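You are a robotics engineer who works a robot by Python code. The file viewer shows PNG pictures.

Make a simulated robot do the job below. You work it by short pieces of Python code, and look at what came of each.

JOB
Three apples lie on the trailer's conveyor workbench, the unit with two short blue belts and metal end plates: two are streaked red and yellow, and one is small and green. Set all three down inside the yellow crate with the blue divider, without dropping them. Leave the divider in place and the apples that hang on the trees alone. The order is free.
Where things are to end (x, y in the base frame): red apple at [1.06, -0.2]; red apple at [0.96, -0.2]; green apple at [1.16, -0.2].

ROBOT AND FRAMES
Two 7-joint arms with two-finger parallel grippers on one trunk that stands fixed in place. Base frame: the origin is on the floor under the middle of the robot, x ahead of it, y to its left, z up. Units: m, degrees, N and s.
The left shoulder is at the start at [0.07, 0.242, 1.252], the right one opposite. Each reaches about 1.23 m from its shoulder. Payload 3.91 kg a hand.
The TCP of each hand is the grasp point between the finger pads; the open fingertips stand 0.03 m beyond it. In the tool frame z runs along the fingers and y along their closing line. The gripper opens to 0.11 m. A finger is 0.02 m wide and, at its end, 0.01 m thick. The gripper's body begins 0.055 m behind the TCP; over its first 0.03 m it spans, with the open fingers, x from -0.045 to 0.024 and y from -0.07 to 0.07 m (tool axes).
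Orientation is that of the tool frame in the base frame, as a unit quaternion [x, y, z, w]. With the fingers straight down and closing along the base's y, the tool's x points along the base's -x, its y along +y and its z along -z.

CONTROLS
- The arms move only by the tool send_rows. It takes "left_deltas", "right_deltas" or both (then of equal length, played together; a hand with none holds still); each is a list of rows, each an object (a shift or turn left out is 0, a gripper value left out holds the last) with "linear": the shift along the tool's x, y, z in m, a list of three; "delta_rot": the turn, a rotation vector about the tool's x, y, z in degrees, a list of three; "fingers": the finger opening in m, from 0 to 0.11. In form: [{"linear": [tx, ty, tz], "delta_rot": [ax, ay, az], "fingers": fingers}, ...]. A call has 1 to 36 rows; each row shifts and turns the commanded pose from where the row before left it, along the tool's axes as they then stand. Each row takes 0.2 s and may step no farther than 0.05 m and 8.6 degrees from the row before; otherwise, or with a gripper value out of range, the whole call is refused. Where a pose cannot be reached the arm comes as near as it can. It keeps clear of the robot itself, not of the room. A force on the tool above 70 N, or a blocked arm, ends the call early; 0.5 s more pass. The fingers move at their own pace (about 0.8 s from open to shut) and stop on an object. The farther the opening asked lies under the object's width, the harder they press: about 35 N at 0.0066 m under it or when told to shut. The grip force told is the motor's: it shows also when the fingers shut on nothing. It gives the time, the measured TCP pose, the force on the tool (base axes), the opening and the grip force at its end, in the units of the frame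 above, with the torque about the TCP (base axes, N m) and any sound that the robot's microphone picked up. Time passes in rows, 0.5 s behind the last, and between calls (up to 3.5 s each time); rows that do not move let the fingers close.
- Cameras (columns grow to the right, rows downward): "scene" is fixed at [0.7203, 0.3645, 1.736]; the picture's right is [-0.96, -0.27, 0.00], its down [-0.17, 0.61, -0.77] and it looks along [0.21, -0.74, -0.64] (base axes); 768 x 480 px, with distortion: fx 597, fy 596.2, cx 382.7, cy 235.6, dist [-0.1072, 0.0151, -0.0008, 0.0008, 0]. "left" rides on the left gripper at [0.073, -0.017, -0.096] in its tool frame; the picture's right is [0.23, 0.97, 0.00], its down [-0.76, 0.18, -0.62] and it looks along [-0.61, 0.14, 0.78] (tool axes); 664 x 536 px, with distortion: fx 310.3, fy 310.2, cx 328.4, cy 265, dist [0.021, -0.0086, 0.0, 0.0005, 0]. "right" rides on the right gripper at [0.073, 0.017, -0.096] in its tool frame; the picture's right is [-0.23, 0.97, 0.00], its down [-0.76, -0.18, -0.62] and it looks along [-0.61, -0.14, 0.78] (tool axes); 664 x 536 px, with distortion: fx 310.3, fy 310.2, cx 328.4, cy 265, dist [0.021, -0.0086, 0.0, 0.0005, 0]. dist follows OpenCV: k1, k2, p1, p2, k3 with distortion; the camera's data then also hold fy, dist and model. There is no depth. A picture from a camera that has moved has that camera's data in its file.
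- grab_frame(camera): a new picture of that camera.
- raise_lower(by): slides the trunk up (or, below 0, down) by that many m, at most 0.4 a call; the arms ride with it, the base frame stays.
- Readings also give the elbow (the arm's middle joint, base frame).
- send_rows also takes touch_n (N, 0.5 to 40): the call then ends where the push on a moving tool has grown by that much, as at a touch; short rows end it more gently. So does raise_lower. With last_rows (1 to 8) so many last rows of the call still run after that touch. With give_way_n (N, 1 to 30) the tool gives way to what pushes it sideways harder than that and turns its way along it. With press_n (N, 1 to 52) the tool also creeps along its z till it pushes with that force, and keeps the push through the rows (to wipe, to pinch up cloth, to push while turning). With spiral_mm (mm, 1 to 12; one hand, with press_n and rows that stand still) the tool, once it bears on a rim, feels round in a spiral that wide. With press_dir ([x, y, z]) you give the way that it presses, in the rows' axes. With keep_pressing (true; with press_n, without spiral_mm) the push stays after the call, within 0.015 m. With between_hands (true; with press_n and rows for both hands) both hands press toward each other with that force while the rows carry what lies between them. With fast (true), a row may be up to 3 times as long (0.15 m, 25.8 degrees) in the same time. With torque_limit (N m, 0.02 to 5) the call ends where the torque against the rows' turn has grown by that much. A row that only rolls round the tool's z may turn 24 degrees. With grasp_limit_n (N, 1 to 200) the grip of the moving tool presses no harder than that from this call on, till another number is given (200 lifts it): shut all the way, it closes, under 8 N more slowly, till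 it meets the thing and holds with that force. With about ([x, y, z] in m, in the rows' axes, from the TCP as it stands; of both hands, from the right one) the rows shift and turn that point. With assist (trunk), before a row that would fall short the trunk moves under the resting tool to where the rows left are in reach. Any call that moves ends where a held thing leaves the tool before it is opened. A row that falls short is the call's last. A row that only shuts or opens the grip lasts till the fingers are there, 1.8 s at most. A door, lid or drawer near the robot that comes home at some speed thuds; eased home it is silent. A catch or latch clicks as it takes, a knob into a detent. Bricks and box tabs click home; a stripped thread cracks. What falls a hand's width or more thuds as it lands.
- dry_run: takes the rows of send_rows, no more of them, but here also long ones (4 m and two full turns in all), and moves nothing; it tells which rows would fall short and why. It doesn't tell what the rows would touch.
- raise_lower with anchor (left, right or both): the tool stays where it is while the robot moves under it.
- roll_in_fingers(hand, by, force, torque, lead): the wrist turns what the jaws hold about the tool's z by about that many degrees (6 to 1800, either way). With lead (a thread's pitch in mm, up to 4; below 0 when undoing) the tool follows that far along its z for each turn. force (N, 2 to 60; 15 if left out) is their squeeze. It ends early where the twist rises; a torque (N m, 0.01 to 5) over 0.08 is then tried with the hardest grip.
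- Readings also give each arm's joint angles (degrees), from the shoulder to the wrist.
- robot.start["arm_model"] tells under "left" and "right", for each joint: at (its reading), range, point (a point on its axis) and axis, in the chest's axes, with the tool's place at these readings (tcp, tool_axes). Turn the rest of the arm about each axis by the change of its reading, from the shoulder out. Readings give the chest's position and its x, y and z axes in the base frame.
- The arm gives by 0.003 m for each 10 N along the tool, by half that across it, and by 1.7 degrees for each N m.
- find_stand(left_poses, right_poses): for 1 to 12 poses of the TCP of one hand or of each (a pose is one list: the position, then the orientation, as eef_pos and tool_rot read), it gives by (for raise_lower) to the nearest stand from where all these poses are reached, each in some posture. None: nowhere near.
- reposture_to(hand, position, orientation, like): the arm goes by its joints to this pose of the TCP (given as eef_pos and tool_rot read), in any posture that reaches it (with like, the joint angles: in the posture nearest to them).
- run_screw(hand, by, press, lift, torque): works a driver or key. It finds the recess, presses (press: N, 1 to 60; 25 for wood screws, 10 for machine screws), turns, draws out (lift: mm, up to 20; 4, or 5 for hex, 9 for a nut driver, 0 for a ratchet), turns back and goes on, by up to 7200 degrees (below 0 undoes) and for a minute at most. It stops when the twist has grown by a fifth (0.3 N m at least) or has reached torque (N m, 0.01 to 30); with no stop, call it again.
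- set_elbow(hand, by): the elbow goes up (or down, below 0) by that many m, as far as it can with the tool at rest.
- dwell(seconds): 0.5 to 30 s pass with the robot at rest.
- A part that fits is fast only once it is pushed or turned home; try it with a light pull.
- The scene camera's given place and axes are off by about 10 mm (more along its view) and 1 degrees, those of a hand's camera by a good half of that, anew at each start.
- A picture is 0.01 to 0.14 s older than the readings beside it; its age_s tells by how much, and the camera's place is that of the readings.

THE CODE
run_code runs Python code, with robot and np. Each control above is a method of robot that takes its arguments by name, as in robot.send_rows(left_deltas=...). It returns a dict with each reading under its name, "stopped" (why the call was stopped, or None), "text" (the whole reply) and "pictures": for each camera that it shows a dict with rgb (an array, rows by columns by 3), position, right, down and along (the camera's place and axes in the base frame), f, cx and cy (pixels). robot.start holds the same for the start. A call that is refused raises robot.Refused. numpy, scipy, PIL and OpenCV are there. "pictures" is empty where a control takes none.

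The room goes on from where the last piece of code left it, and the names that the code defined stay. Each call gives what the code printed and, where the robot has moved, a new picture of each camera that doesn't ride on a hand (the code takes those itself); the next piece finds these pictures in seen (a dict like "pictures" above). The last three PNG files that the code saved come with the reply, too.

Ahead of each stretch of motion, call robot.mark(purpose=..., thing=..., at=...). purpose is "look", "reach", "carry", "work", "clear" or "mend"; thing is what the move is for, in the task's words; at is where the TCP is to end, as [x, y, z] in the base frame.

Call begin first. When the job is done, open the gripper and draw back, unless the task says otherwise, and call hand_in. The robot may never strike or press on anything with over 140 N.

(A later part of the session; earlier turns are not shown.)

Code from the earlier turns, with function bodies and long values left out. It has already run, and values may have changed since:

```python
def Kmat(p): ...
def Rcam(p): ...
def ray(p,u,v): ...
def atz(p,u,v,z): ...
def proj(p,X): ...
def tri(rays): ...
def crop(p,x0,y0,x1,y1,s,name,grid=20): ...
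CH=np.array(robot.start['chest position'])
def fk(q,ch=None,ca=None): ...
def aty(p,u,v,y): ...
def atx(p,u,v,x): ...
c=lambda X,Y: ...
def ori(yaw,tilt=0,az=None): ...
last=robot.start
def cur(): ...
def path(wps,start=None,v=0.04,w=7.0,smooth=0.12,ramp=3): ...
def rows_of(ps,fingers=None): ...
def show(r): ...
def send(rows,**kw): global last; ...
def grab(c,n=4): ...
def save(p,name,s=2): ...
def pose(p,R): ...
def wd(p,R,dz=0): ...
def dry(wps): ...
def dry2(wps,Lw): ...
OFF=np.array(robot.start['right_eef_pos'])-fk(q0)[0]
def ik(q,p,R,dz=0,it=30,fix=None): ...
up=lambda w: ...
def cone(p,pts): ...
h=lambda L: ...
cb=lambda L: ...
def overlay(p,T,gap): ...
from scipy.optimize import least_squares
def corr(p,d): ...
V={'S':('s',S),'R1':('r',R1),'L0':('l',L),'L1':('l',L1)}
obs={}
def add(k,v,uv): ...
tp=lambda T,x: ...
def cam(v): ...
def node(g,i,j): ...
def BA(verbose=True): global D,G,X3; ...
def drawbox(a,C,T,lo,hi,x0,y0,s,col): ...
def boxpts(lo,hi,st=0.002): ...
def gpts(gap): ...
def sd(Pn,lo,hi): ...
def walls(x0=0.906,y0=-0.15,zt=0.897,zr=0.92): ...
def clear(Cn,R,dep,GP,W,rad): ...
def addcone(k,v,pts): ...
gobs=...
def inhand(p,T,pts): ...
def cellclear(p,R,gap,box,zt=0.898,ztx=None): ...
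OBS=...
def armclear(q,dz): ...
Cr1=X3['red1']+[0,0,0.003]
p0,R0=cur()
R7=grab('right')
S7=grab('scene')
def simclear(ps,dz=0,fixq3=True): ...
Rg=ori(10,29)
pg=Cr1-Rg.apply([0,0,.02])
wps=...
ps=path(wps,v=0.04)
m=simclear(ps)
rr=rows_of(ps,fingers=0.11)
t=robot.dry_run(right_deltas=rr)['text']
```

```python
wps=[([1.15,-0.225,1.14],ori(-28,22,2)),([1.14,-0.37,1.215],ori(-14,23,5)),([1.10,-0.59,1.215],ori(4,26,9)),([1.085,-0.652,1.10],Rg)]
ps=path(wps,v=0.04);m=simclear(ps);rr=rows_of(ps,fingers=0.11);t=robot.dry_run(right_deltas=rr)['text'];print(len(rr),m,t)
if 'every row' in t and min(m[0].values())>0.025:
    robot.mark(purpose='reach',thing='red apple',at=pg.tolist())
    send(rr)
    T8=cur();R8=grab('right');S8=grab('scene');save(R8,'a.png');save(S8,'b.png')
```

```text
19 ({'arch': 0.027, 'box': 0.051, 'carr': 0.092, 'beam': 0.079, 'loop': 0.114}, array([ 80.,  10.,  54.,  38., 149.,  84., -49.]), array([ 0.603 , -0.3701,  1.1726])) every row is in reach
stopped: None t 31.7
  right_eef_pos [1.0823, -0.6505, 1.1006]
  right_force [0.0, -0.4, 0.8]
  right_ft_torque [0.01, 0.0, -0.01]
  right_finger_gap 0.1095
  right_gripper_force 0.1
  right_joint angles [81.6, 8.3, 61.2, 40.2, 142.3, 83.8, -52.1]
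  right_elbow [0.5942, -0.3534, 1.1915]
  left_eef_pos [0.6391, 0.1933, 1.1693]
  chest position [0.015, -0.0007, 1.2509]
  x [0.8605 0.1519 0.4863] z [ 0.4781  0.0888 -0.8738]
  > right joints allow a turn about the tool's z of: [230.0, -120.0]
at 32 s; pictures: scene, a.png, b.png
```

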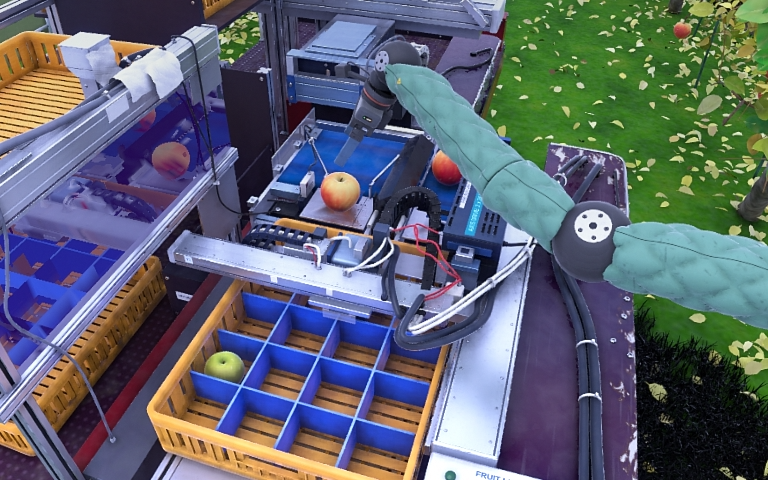

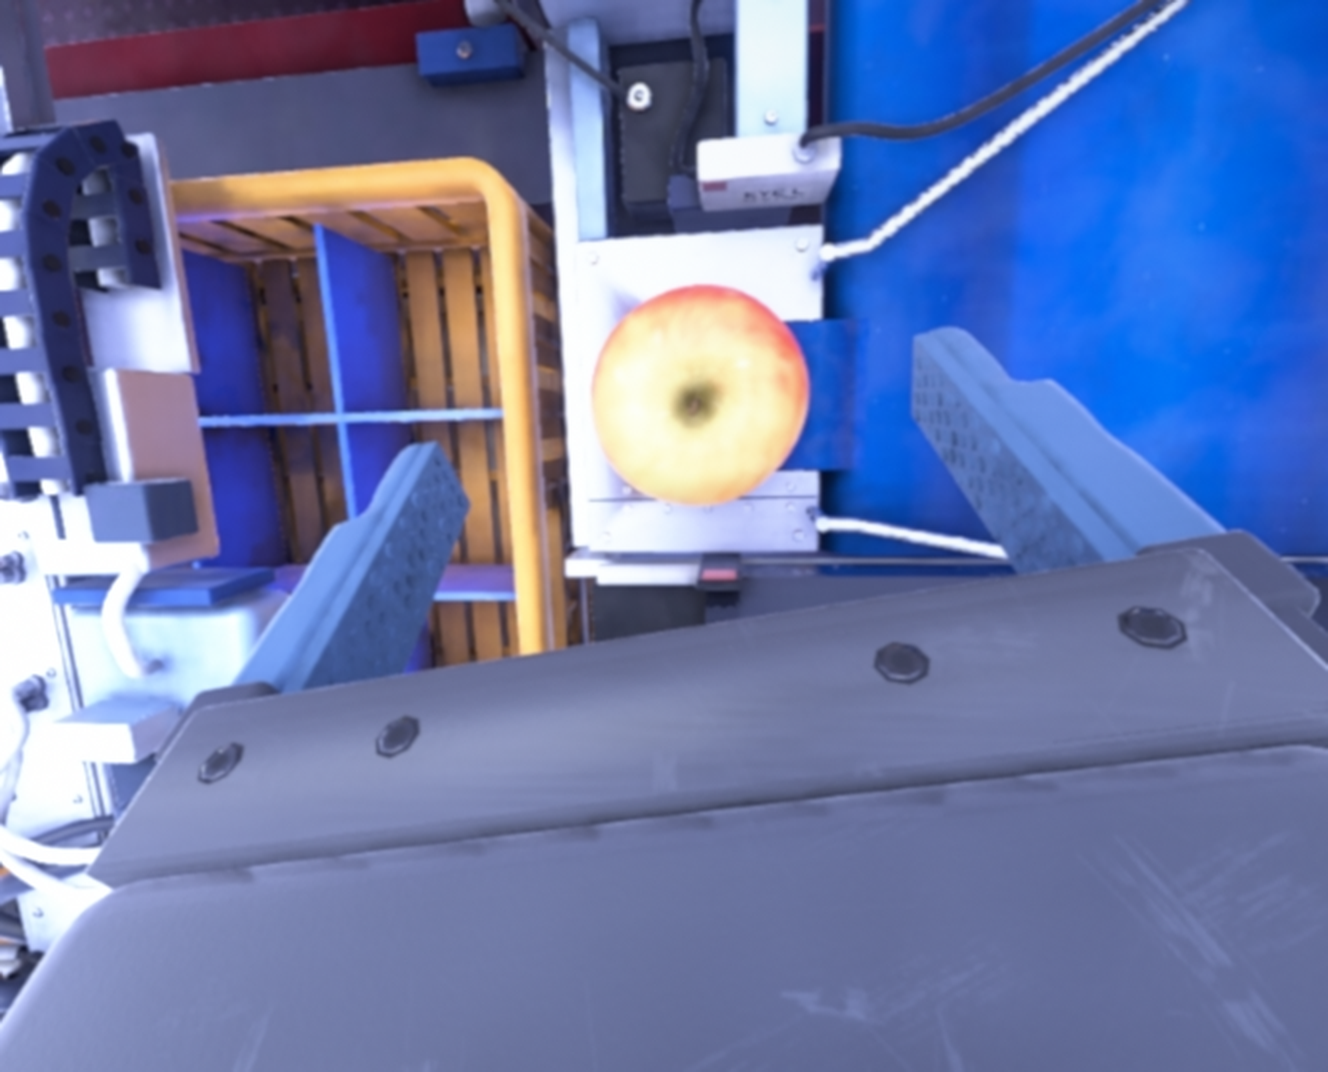

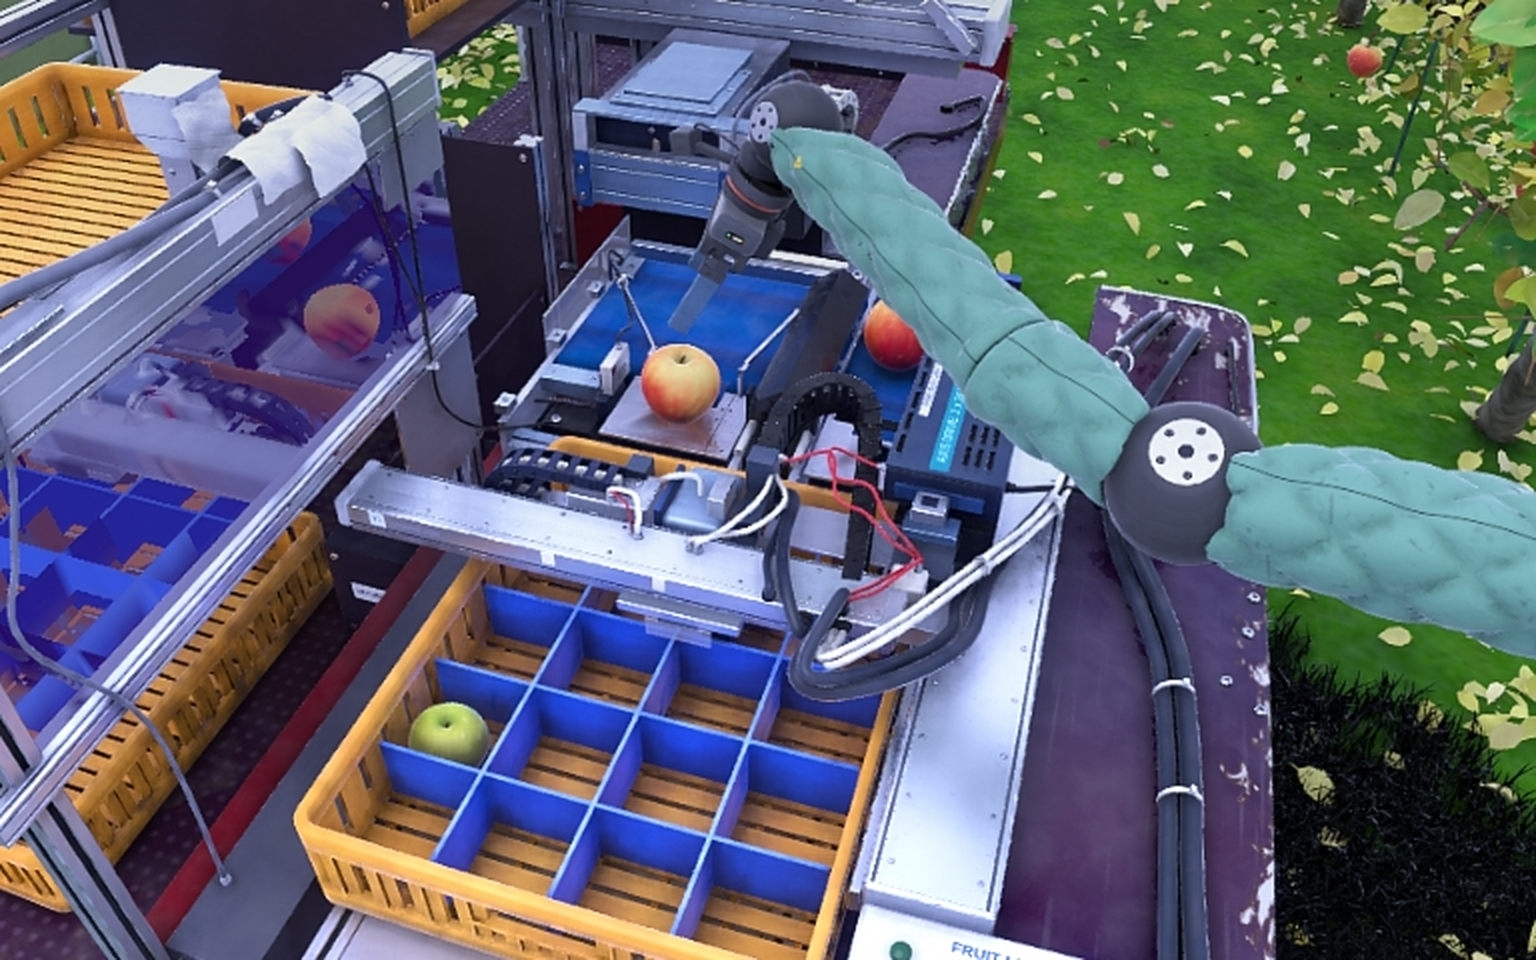

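```python
V['R8']=('r',R8);V['R7']=('r',R7)
s1=addcone('red1','R8',h([(592,396),(703,285),(809,392),(700,505),(625,317),(779,317),(776,472),(623,472)]))
add('r1stem','R8',h([(696,405)])[0]);add('r1stem','S',cb([(557,445)])[0])
add('bolt2','R8',h([(639,96)])[0]);add('bolt2','S',cb([(239,596)])[0])
gobs+=[('R8',2,3,np.array(h([(341,419)])[0])),('R7',2,1,np.array(h([(990,398)])[0])),('R7',2,0,np.array(h([(747,594)])[0])),('R5',2,1,np.array(h([(1021,441)])[0]))]
BA(False)
for k in ('red1','r1stem','red2','bolt2'):print(k,X3[k],{v:round(float(np.linalg.norm(proj(cam(v),X3[k])[0]-uv)),1) for v,uv in obs[k].items()})
print('dia',2*s1*np.linalg.norm(X3['red1']-cam('R8')['position']))
print([(v,i,j,(proj(cam(v),node(G,i,j))[0]-uv).round(1).tolist()) for v,i,j,uv in gobs[8:]])
Cr1=X3['red1']+[0,0,0.002];pg=Cr1-Rg.apply([0,0,.019])
for q3 in (61,75,90,100):
    q,e,el=ik([80,5,q3,35,200-q3,70,-55],*T8,0,60,fix=2);q2,e,el2=ik(q,pg,Rg,0,60,fix=2);print(q3,el,armclear(q,0),armclear(q2,0))
print(pg,wd(pg,Rg),dry([(pg,Rg)]))
```

```text
G [ 0.9063 -0.1511  0.8976  0.1005  0.1002  0.001 ] sd [0.0015 0.0008 0.0013 0.0005 0.0004 0.0031]
{'s': array([-0.0044,  0.0031,  0.0145,  0.0017, -0.0047,  0.0253]), 'r': array([-0.0035,  0.0014, -0.0019,  0.0022,  0.0017, -0.0058]), 'l': array([ 0.0001,  0.0015, -0.0005,  0.0046,  0.0036, -0.0051])} rms 0.7100611675436316
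red1 [ 1.1088 -0.6496  0.9607] {'R1': 0.8, 'S': 0.9, 'R8': 0.7}
r1stem [ 1.1058 -0.6504  0.9927] {'R8': 0.2, 'S': 0.3}
red2 [ 0.8966 -0.8236  0.9618] {'R1': 0.2, 'S': 0.1}
bolt2 [ 1.2521 -0.6214  0.897 ] {'R8': 0.2, 'S': 0.2}
dia 0.0873267644716598
[('R1', 2, 3, [-1.1, 0.4]), ('R1', 2, 2, [-0.1, 0.2]), ('R4', 2, 1, [0.8, -0.3]), ('R4', 1, 1, [1.2, -0.4]), ('R4', 0, 1, [0.1, -0.5]), ('R8', 2, 3, [0.2, -0.3]), ('R7', 2, 1, [-2.4, 1.9]), ('R7', 2, 0, [-0.0, 0.4]), ('R5', 2, 1, [-1.6, -1.4])]
61 [ 0.6075 -0.3568  1.1842] {'arch': 0.029, 'box': 0.061, 'carr': 0.093, 'beam': 0.1, 'loop': 0.147} {'arch': 0.045, 'box': -0.007, 'carr': 0.057, 'beam': 0.034, 'loop': 0.113}
75 [ 0.6133 -0.3428  1.2188] {'arch': 0.027, 'box': 0.091, 'carr': 0.102, 'beam': 0.129, 'loop': 0.173} {'arch': 0.036, 'box': 0.014, 'carr': 0.054, 'beam': 0.052, 'loop': 0.125}
90 [ 0.6149 -0.3375  1.2587] {'arch': 0.041, 'box': 0.126, 'carr': 0.117, 'beam': 0.162, 'loop': 0.208} {'arch': 0.031, 'box': 0.033, 'carr': 0.056, 'beam': 0.071, 'loop': 0.144}
100 [ 0.6132 -0.3399  1.2854] {'arch': 0.057, 'box': 0.147, 'carr': 0.129, 'beam': 0.172, 'loop': 0.232} {'arch': 0.031, 'box': 0.043, 'carr': 0.06, 'beam': 0.083, 'loop': 0.16}
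[ 1.0997 -0.6512  0.9794] 1.0361546715994212 every row is in reach
at 32 s; pictures: scene
```

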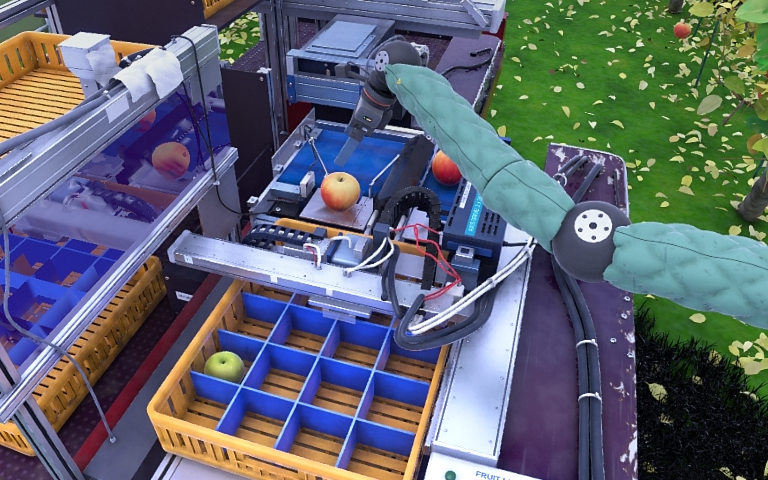

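```python
last=robot.set_elbow(hand='right',by=0.09);show(last)
ps=path([(pg+[-0.006,-0.001,0.03],Rg),(pg,Rg)],v=0.02,ramp=2);m=simclear(ps);print(m)
if min(m[0].values())>0.02:
    send(rows_of(ps))
    T9=cur();R9=grab('right');S9=grab('scene');save(R9,'a.png');crop(S9,280,80,560,280,5,'b.png',20)
    print(T9[1].inv().apply(Cr1-T9[0]))
```

```text
stopped: None t 33.4
  right_eef_pos [1.0813, -0.651, 1.1027]
  right_force [0.6, 0.1, -0.2]
  right_ft_torque [-0.01, 0.05, 0.0]
  right_finger_gap 0.1095
  right_gripper_force 0.1
  right_joint angles [94.8, 6.0, 98.7, 40.3, 105.5, 71.7, -60.4]
  right_elbow [0.6036, -0.3379, 1.2901]
  left_eef_pos [0.6383, 0.1937, 1.1707]
  chest position [0.0125, 0.001, 1.252]
  x [0.8596 0.1523 0.4878] z [ 0.48    0.087  -0.8729]
({'arch': 0.025, 'box': 0.042, 'carr': 0.059, 'beam': 0.081, 'loop': 0.158}, array([ 86.,  10.,  99.,  29., 109.,  65., -57.]), array([ 0.6047, -0.3783,  1.2057]))
stopped: None t 35.5
  right_eef_pos [1.1024, -0.6519, 0.9779]
  right_force [-0.2, 0.1, 0.4]
  right_ft_torque [0.02, 0.01, 0.03]
  right_finger_gap 0.1095
  right_gripper_force 0.0
  right_joint angles [86.8, 11.0, 100.5, 28.5, 107.2, 64.5, -56.4]
  right_elbow [0.5922, -0.3798, 1.2143]
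  left_eef_pos [0.6386, 0.1935, 1.1698]
  chest position [0.0141, -0.0008, 1.2519]
  x [0.8632 0.1493 0.4822] z [ 0.4749  0.0836 -0.876 ]
  > right joints allow a turn about the tool's z of: [220.0, -120.0]
[-0.0015 -0.0011  0.0165]
at 35 s; pictures: scene, a.png, b.png
```

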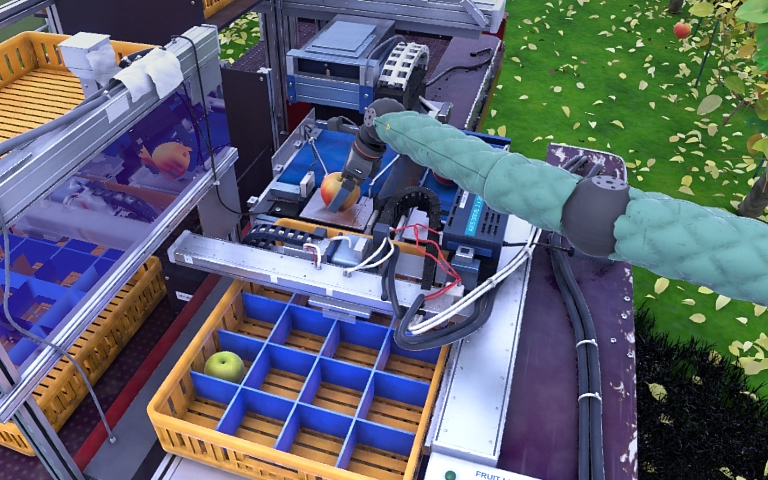

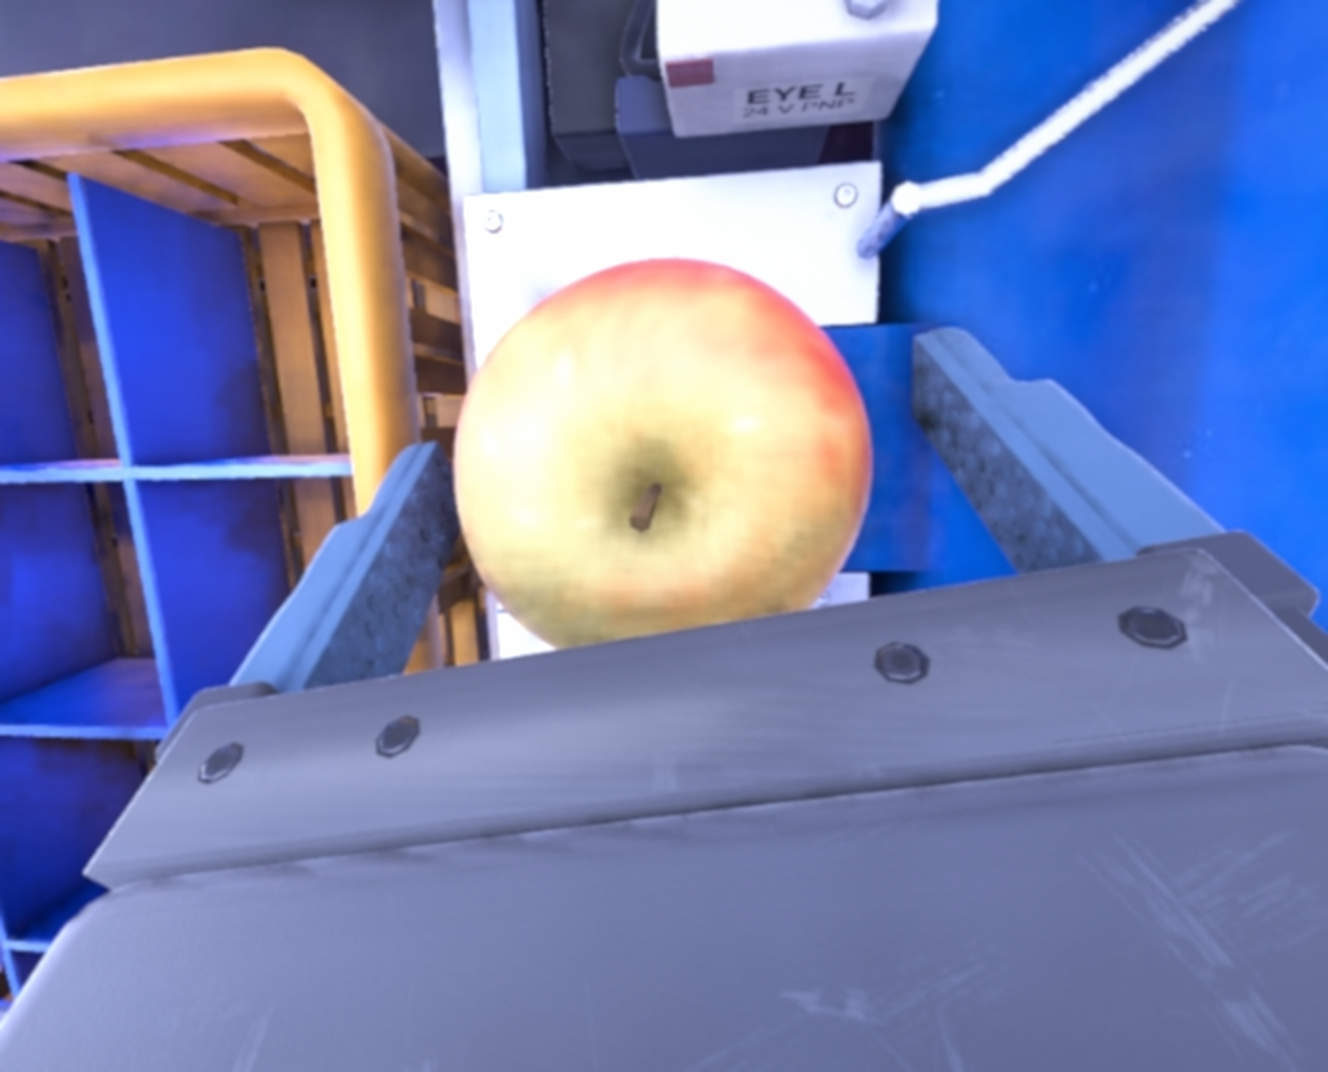

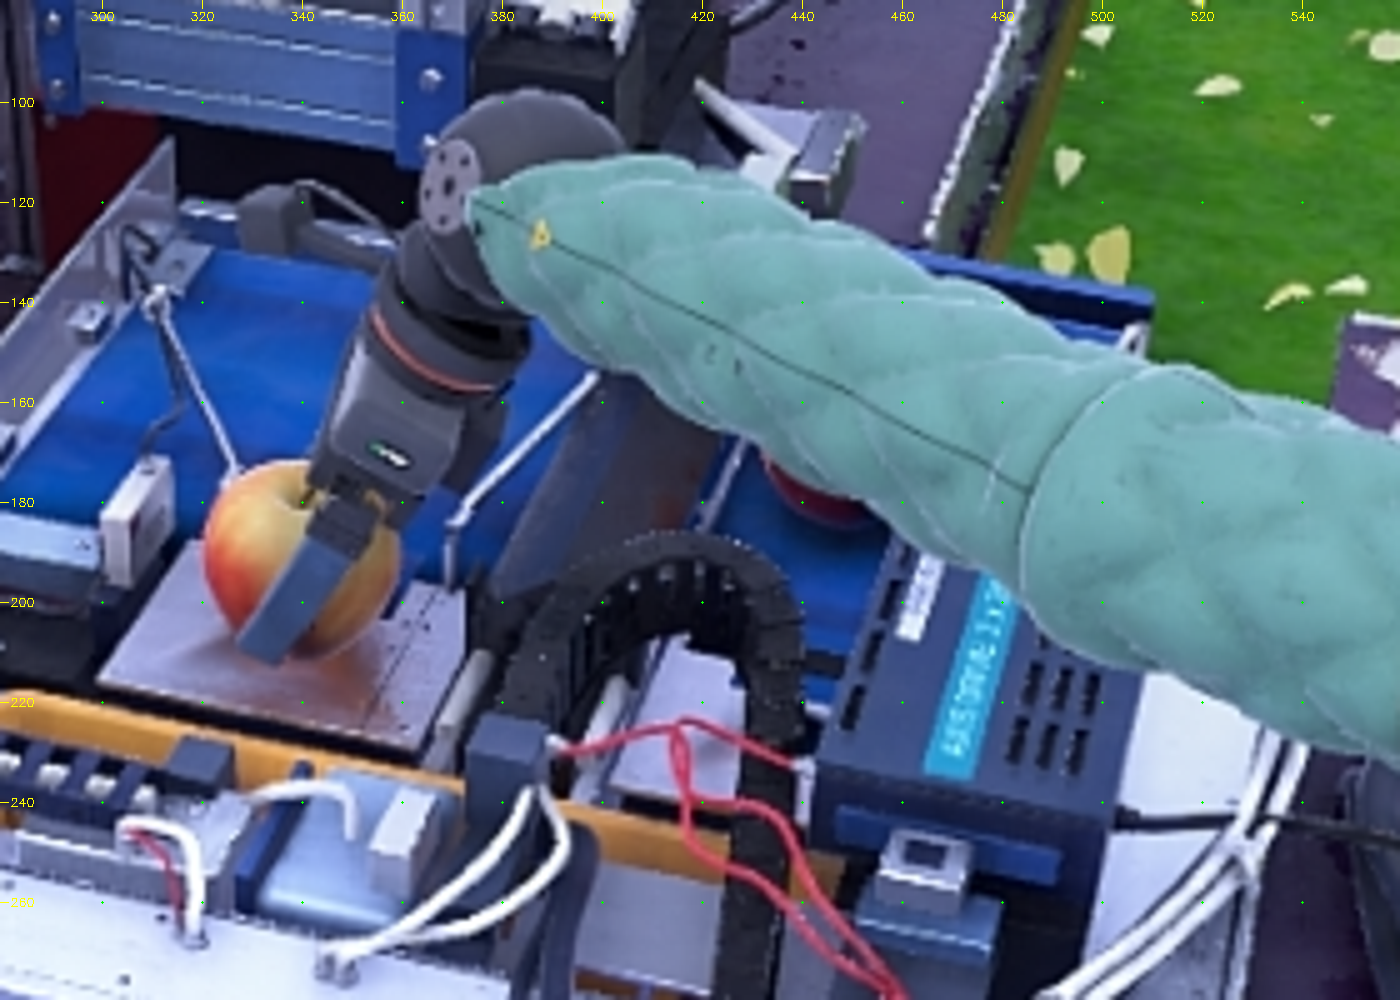

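```python
o,d,s=inhand(R9,T9,h([(454,470),(668,258),(872,465),(515,320),(812,316),(820,602),(510,615)]));a=o+d*0.0437/s;print(a)
sh=np.clip(a-[0,0,0.020],-0.003,0.003)
send([{'linear':sh.tolist(),'fingers':0.0},{'fingers':0.0},{'linear':[0,0,0]},{'linear':[0,0,0]}],grasp_limit_n=25)
T10=cur();R10=grab('right');save(R10,'a.png')
```

```text
[-0.0004 -0.0048  0.0148]
stopped: None t 36.9
  right_eef_pos [1.1002, -0.6489, 0.9812]
  right_force [-1.7, -1.1, 1.5]
  right_ft_torque [-0.08, 0.02, -0.04]
  right_finger_gap 0.0872
  right_gripper_force 22.8
  right_joint angles [87.2, 9.8, 100.4, 30.9, 107.2, 64.8, -57.6]
  right_elbow [0.5979, -0.3694, 1.2215]
  left_eef_pos [0.6387, 0.1937, 1.1698]
  chest position [0.0136, -0.0006, 1.2519]
  x [0.8638 0.1528 0.4801] z [ 0.4737  0.0782 -0.8772]
  > right joints allow a turn about the tool's z of: [220.0, -120.0]
at 37 s; pictures: scene, a.png
```

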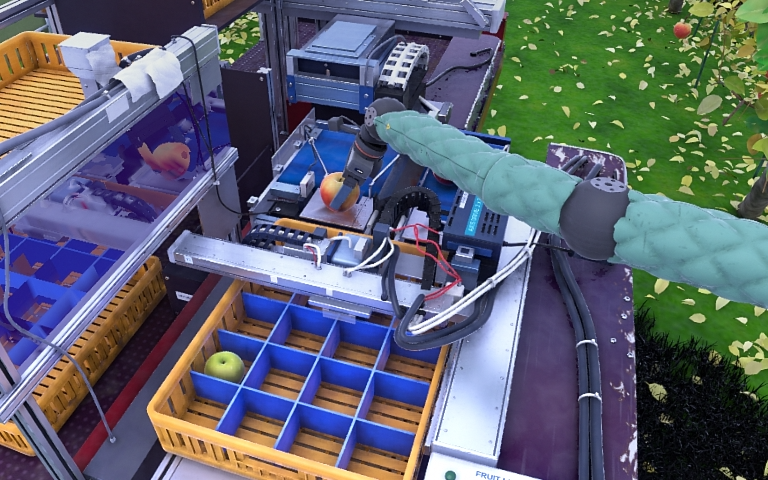

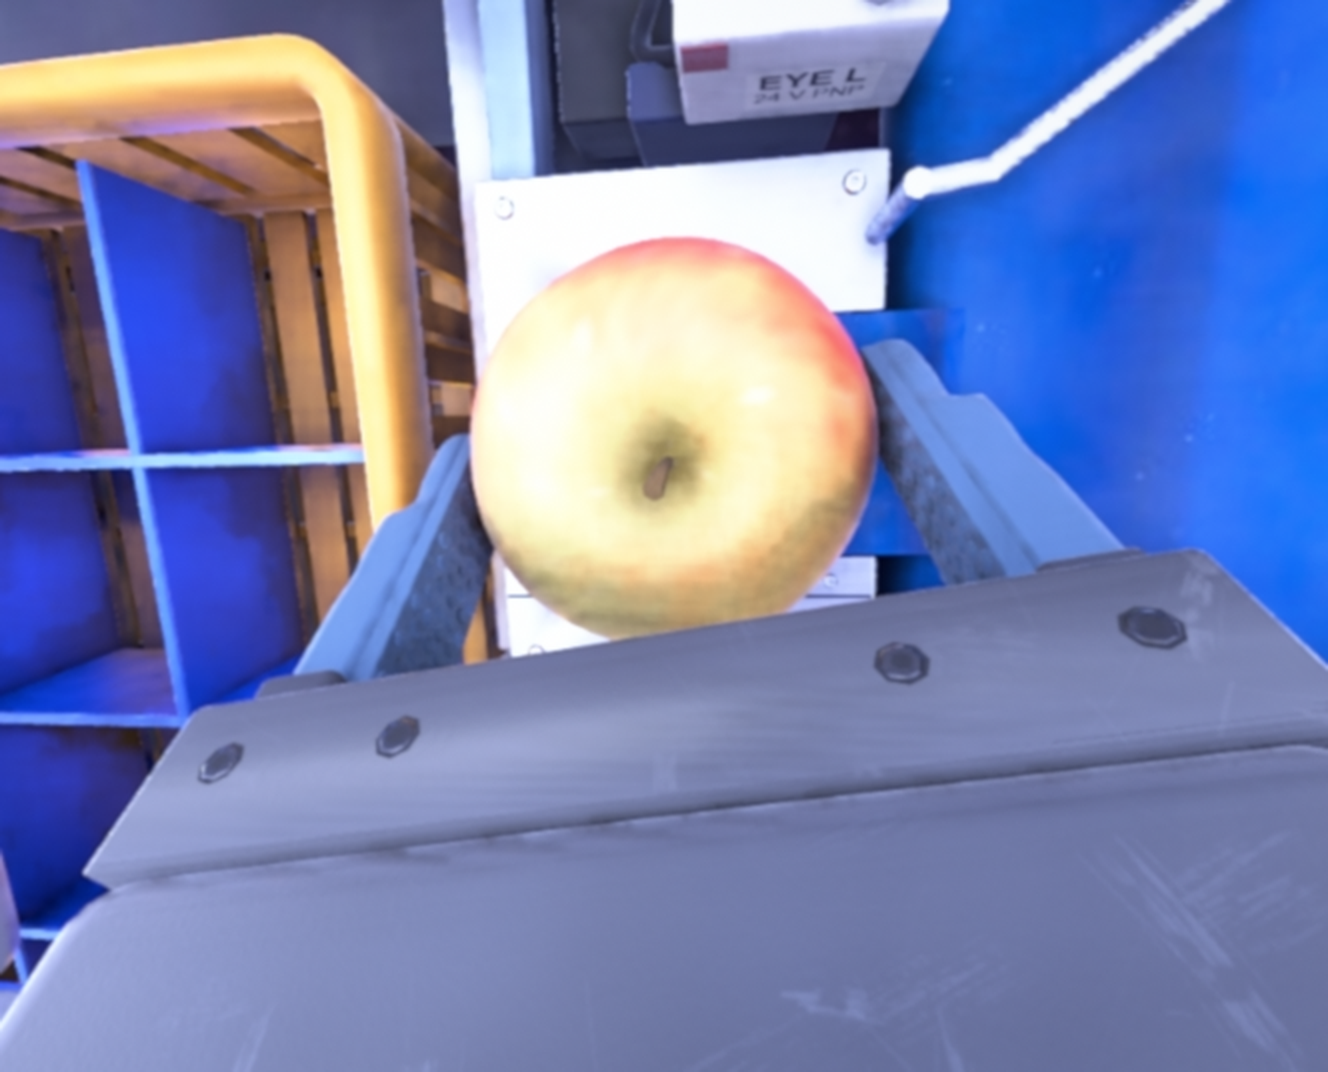

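```python
Rp=ori(-45,0)
wps=[([1.085,-0.65,1.09],ori(6,25,6)),([1.08,-0.59,1.20],ori(-5,19,0)),([1.085,-0.36,1.20],ori(-28,7,0)),([1.07,-0.215,1.12],ori(-42,1,0)),([1.0565,-0.201,0.975],Rp)]
ps=path(wps,v=0.038);rr=rows_of(ps);t=robot.dry_run(right_deltas=rr)['text'];m=simclear(ps);print(len(rr),t,m,[round(wd(*w),3) for w in wps])
if 'every row' in t and min(m[0].values())>0.015:
    robot.mark(purpose='carry',thing='red apple',at=[1.0565,-0.201,0.895])
    send(rr)
    T11=cur();R11=grab('right');S11=grab('scene');save(R11,'a.png');crop(S11,220,280,360,420,9,'b.png',10)
```

```text
23 every row is in reach ({'arch': 0.024, 'box': 0.045, 'carr': 0.058, 'beam': 0.079, 'loop': 0.152}, array([ 89., -25., 100.,  48.,  83.,  82.,  23.]), array([ 0.5853, -0.0463,  1.234 ])) [np.float64(1.024), np.float64(1.018), np.float64(1.008), np.float64(0.999), np.float64(0.991)]
stopped: None t 42.7
  right_eef_pos [1.0597, -0.1999, 0.9731]
  right_force [0.0, 0.1, -2.8]
  right_ft_torque [0.02, -0.02, -0.01]
  right_finger_gap 0.0872
  right_gripper_force 22.3
  right_joint angles [97.1, -22.7, 120.2, 48.6, 66.9, 73.6, 23.9]
  right_elbow [0.5799, -0.0638, 1.2957]
  left_eef_pos [0.6374, 0.1943, 1.1689]
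  chest position [0.0149, 0.0033, 1.2514]
  x [ 0.7081 -0.7061  0.0003] z [ 0.0034  0.0029 -1.    ]
  > right joints allow a turn about the tool's z of: [40.0, -200.0]
at 43 s; pictures: scene, a.png, b.png
```

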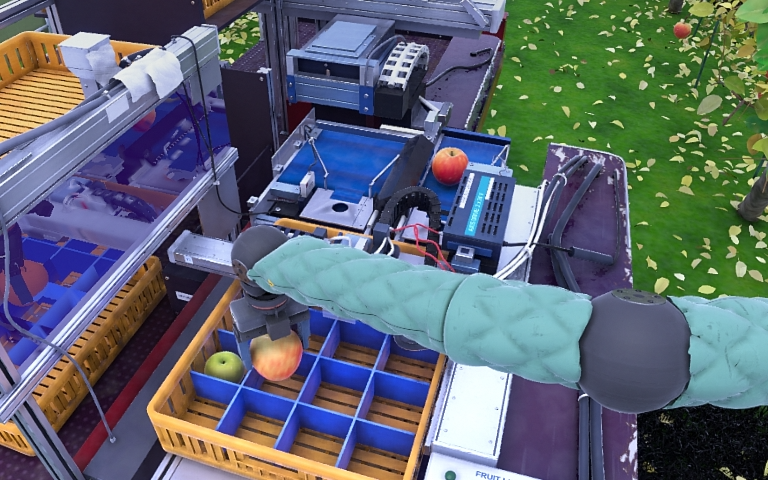

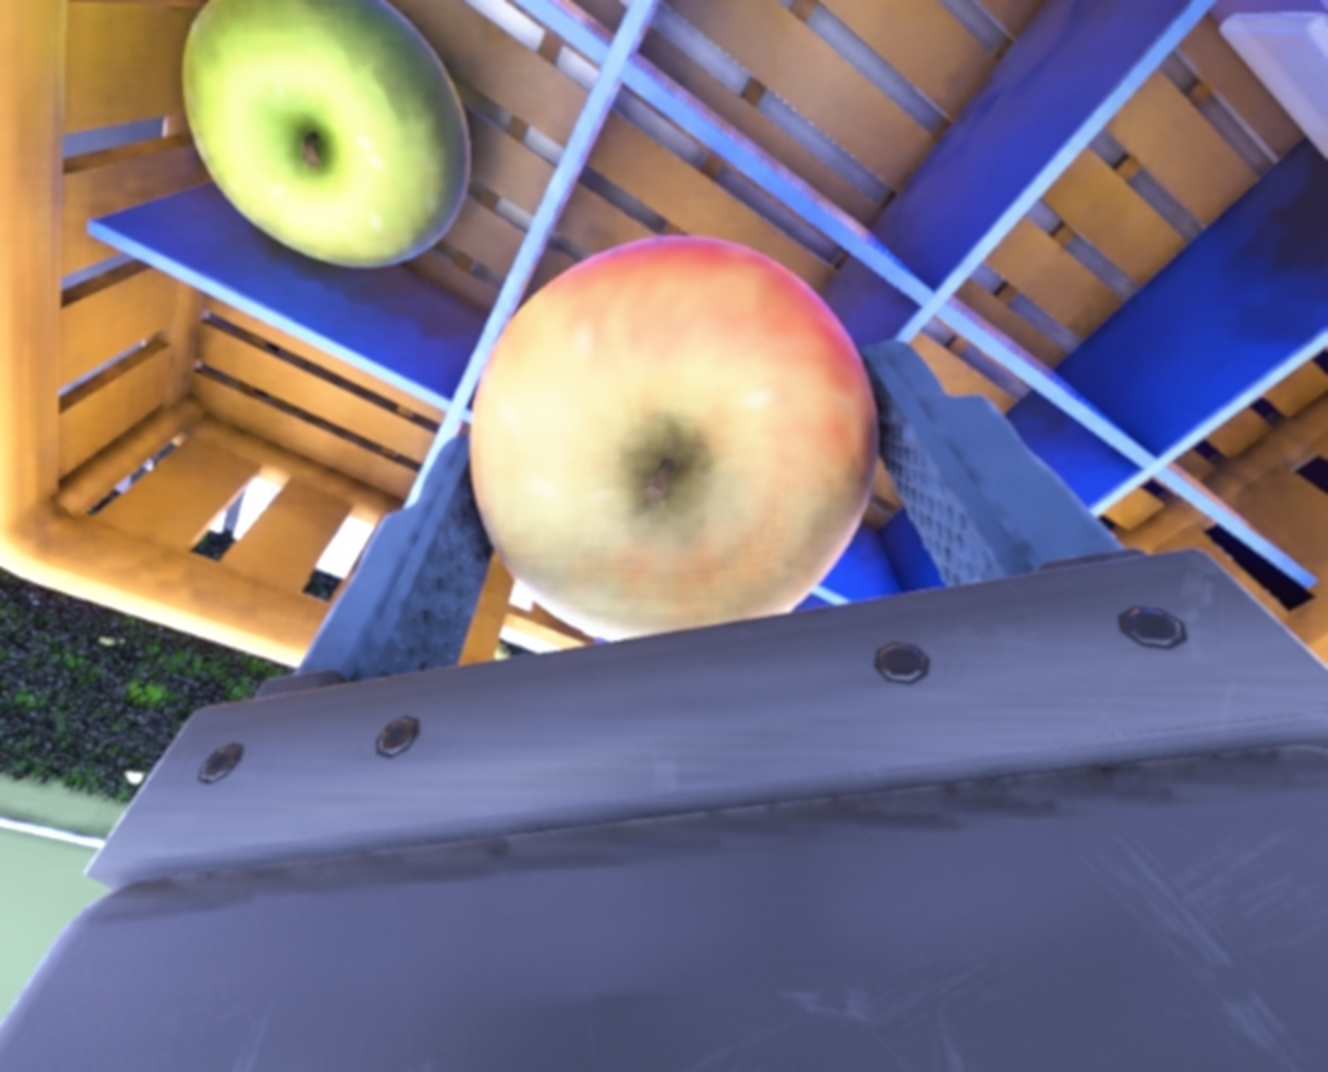

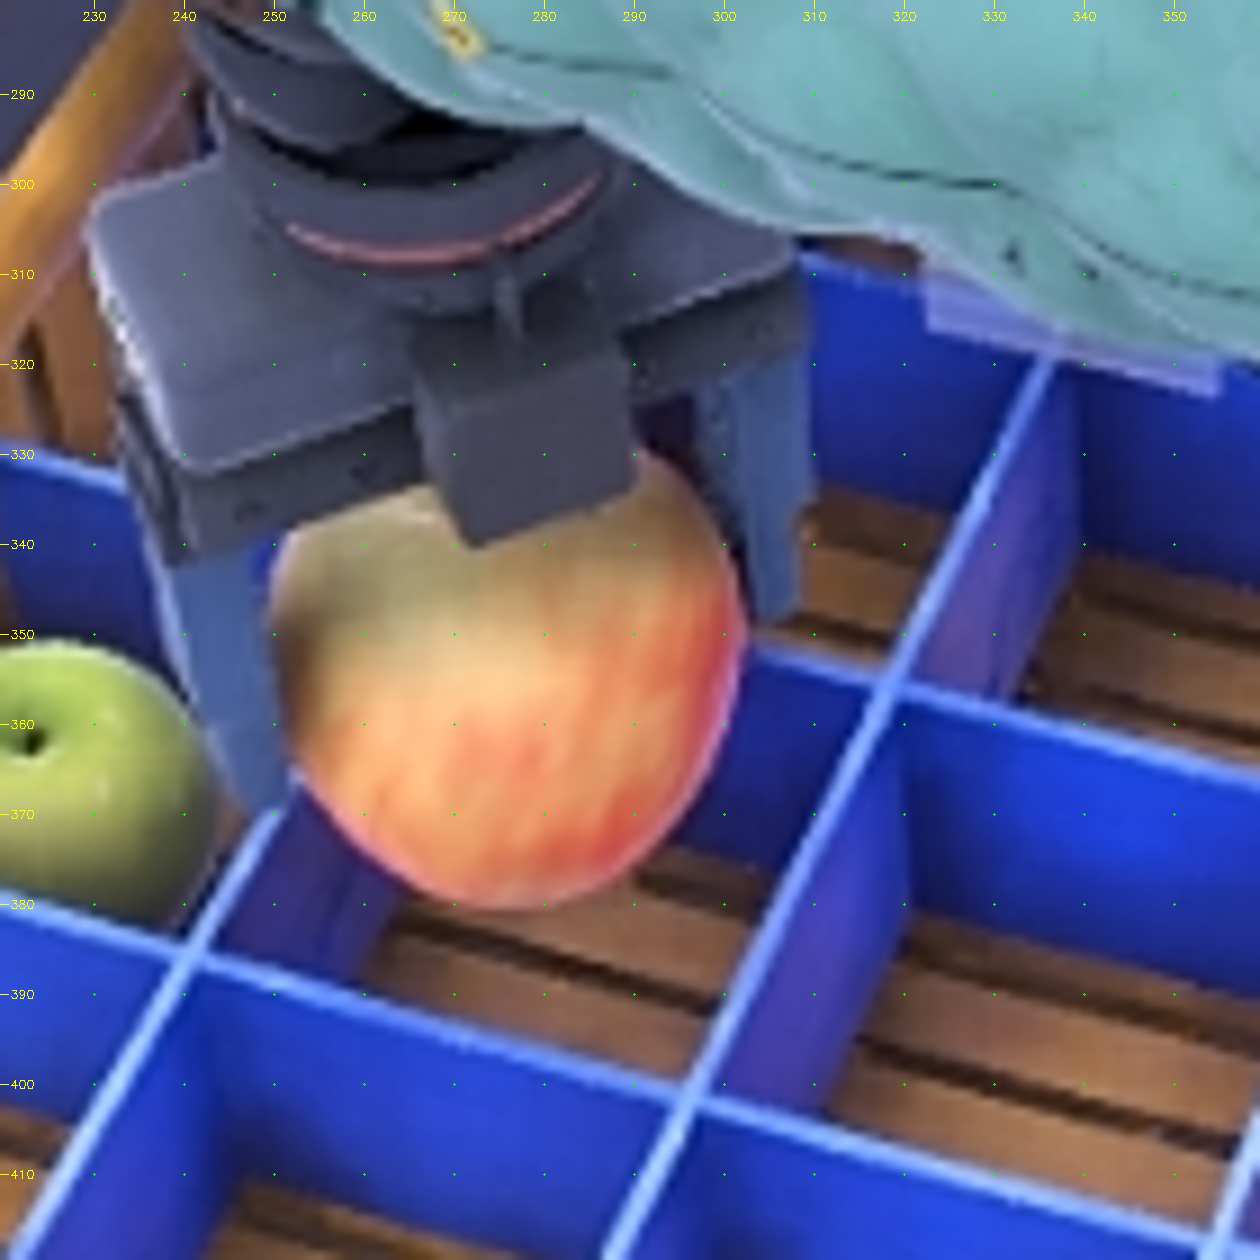

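```python
def gridfit(p,nodes):
    # shift of the hand (base axes) that makes the seen nodes match the grid
    C=corr(p,D['r'])
    def res(x):
        q=dict(C);q['position']=C['position']+x
        return np.concatenate([proj(q,node(G,i,j))[0]-h([uv])[0] for (i,j),uv in nodes.items()])
    s=least_squares(res,np.zeros(3),x_scale=.001);return s.x,s.fun.round(1)
nd={(2,1):(617,60),(1,1):(935,304),(0,1):(1152,468),(2,0):(457,412)}
print({k:atz(corr(R11,D['r']),*h([uv])[0],G[2]) for k,uv in nd.items()})
dh,r_=gridfit(R11,nd);print(dh,r_,'true tcp',T11[0]+dh)
o,d,s=inhand(R11,T11,h([(470,440),(678,236),(879,430),(530,297),(820,294),(822,580),(525,590)]));print('apple',o+d*0.0442/s)
ah=o+d*0.0442/s
ra,s=cone(cam('S'),[(220+u/9-.5,280+v/9-.5) for u,v in [(748,640),(510,909),(268,630),(690,825),(335,820),(690,490)]])
print('tri',T11[1].inv().apply(tri([ra,(tp(T11,o)+dh,T11[1].apply(d))])[0]-T11[0]-dh))
cc=node(G,1.5,.5);print('cell',cc,'apple',T11[0]+dh+T11[1].apply(ah))
```

```text
{(2, 1): array([ 1.1054, -0.2526,  0.8976]), (1, 1): array([ 1.0052, -0.2518,  0.8976]), (0, 1): array([ 0.9051, -0.251 ,  0.8976]), (2, 0): array([ 1.1053, -0.1515,  0.8976])}
[0.0017 0.0007 0.0005] [-1.1  1.5  0.  -0.3  1.5 -1.2  0.  -0.7] true tcp [ 1.0614 -0.1992  0.9736]
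apple [-0.0004  0.0011  0.0245]
tri [-0.0016  0.0019  0.026 ]
cell [ 1.057  -0.2011  0.8976] apple [ 1.0604 -0.1996  0.9491]
at 43 s; pictures: none, as the robot has not moved
```

```python
p0,R0=cur();d=np.array([-0.0036,-0.0017,0])
zs=np.linspace(0,0.891-p0[2],18)[1:]
ps=[(p0,R0)]+[(p0+d*min(1,(i+1)/2)+[0,0,z],R0) for i,z in enumerate(zs)]
send(rows_of(ps),touch_n=4)
T12=cur();R12=grab('right');S12=grab('scene');save(R12,'a.png');crop(S12,220,290,360,430,9,'b.png',10)
```

```text
stopped: stopped in row 17 (right hand): the force on the tool changed by as much as was asked; the commanded pose now lies on the row's line, as far along as the tool got t 46.6
  right_eef_pos [1.0541, -0.2028, 0.9026]
  right_force [1.4, -0.8, -1.4]
  right_ft_torque [-0.09, 0.07, 0.04]
  right_finger_gap 0.0872
  right_gripper_force 22.2
  right_joint angles [92.6, -22.2, 120.0, 47.5, 68.2, 70.1, 23.9]
  right_elbow [0.5824, -0.0671, 1.258]
  left_eef_pos [0.6379, 0.1946, 1.1684]
  chest position [0.0149, 0.0035, 1.2513]
  x [ 0.7081 -0.7061  0.0011] z [ 0.0026  0.0011 -1.    ]
  > right joints allow a turn about the tool's z of: [70.0, -200.0]
  > stopped in row 17 (right hand): the force on the tool changed by as much as was asked; the commanded pose now lies on the row's line, as far along as the tool got
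at 47 s; pictures: scene, a.png, b.png
```

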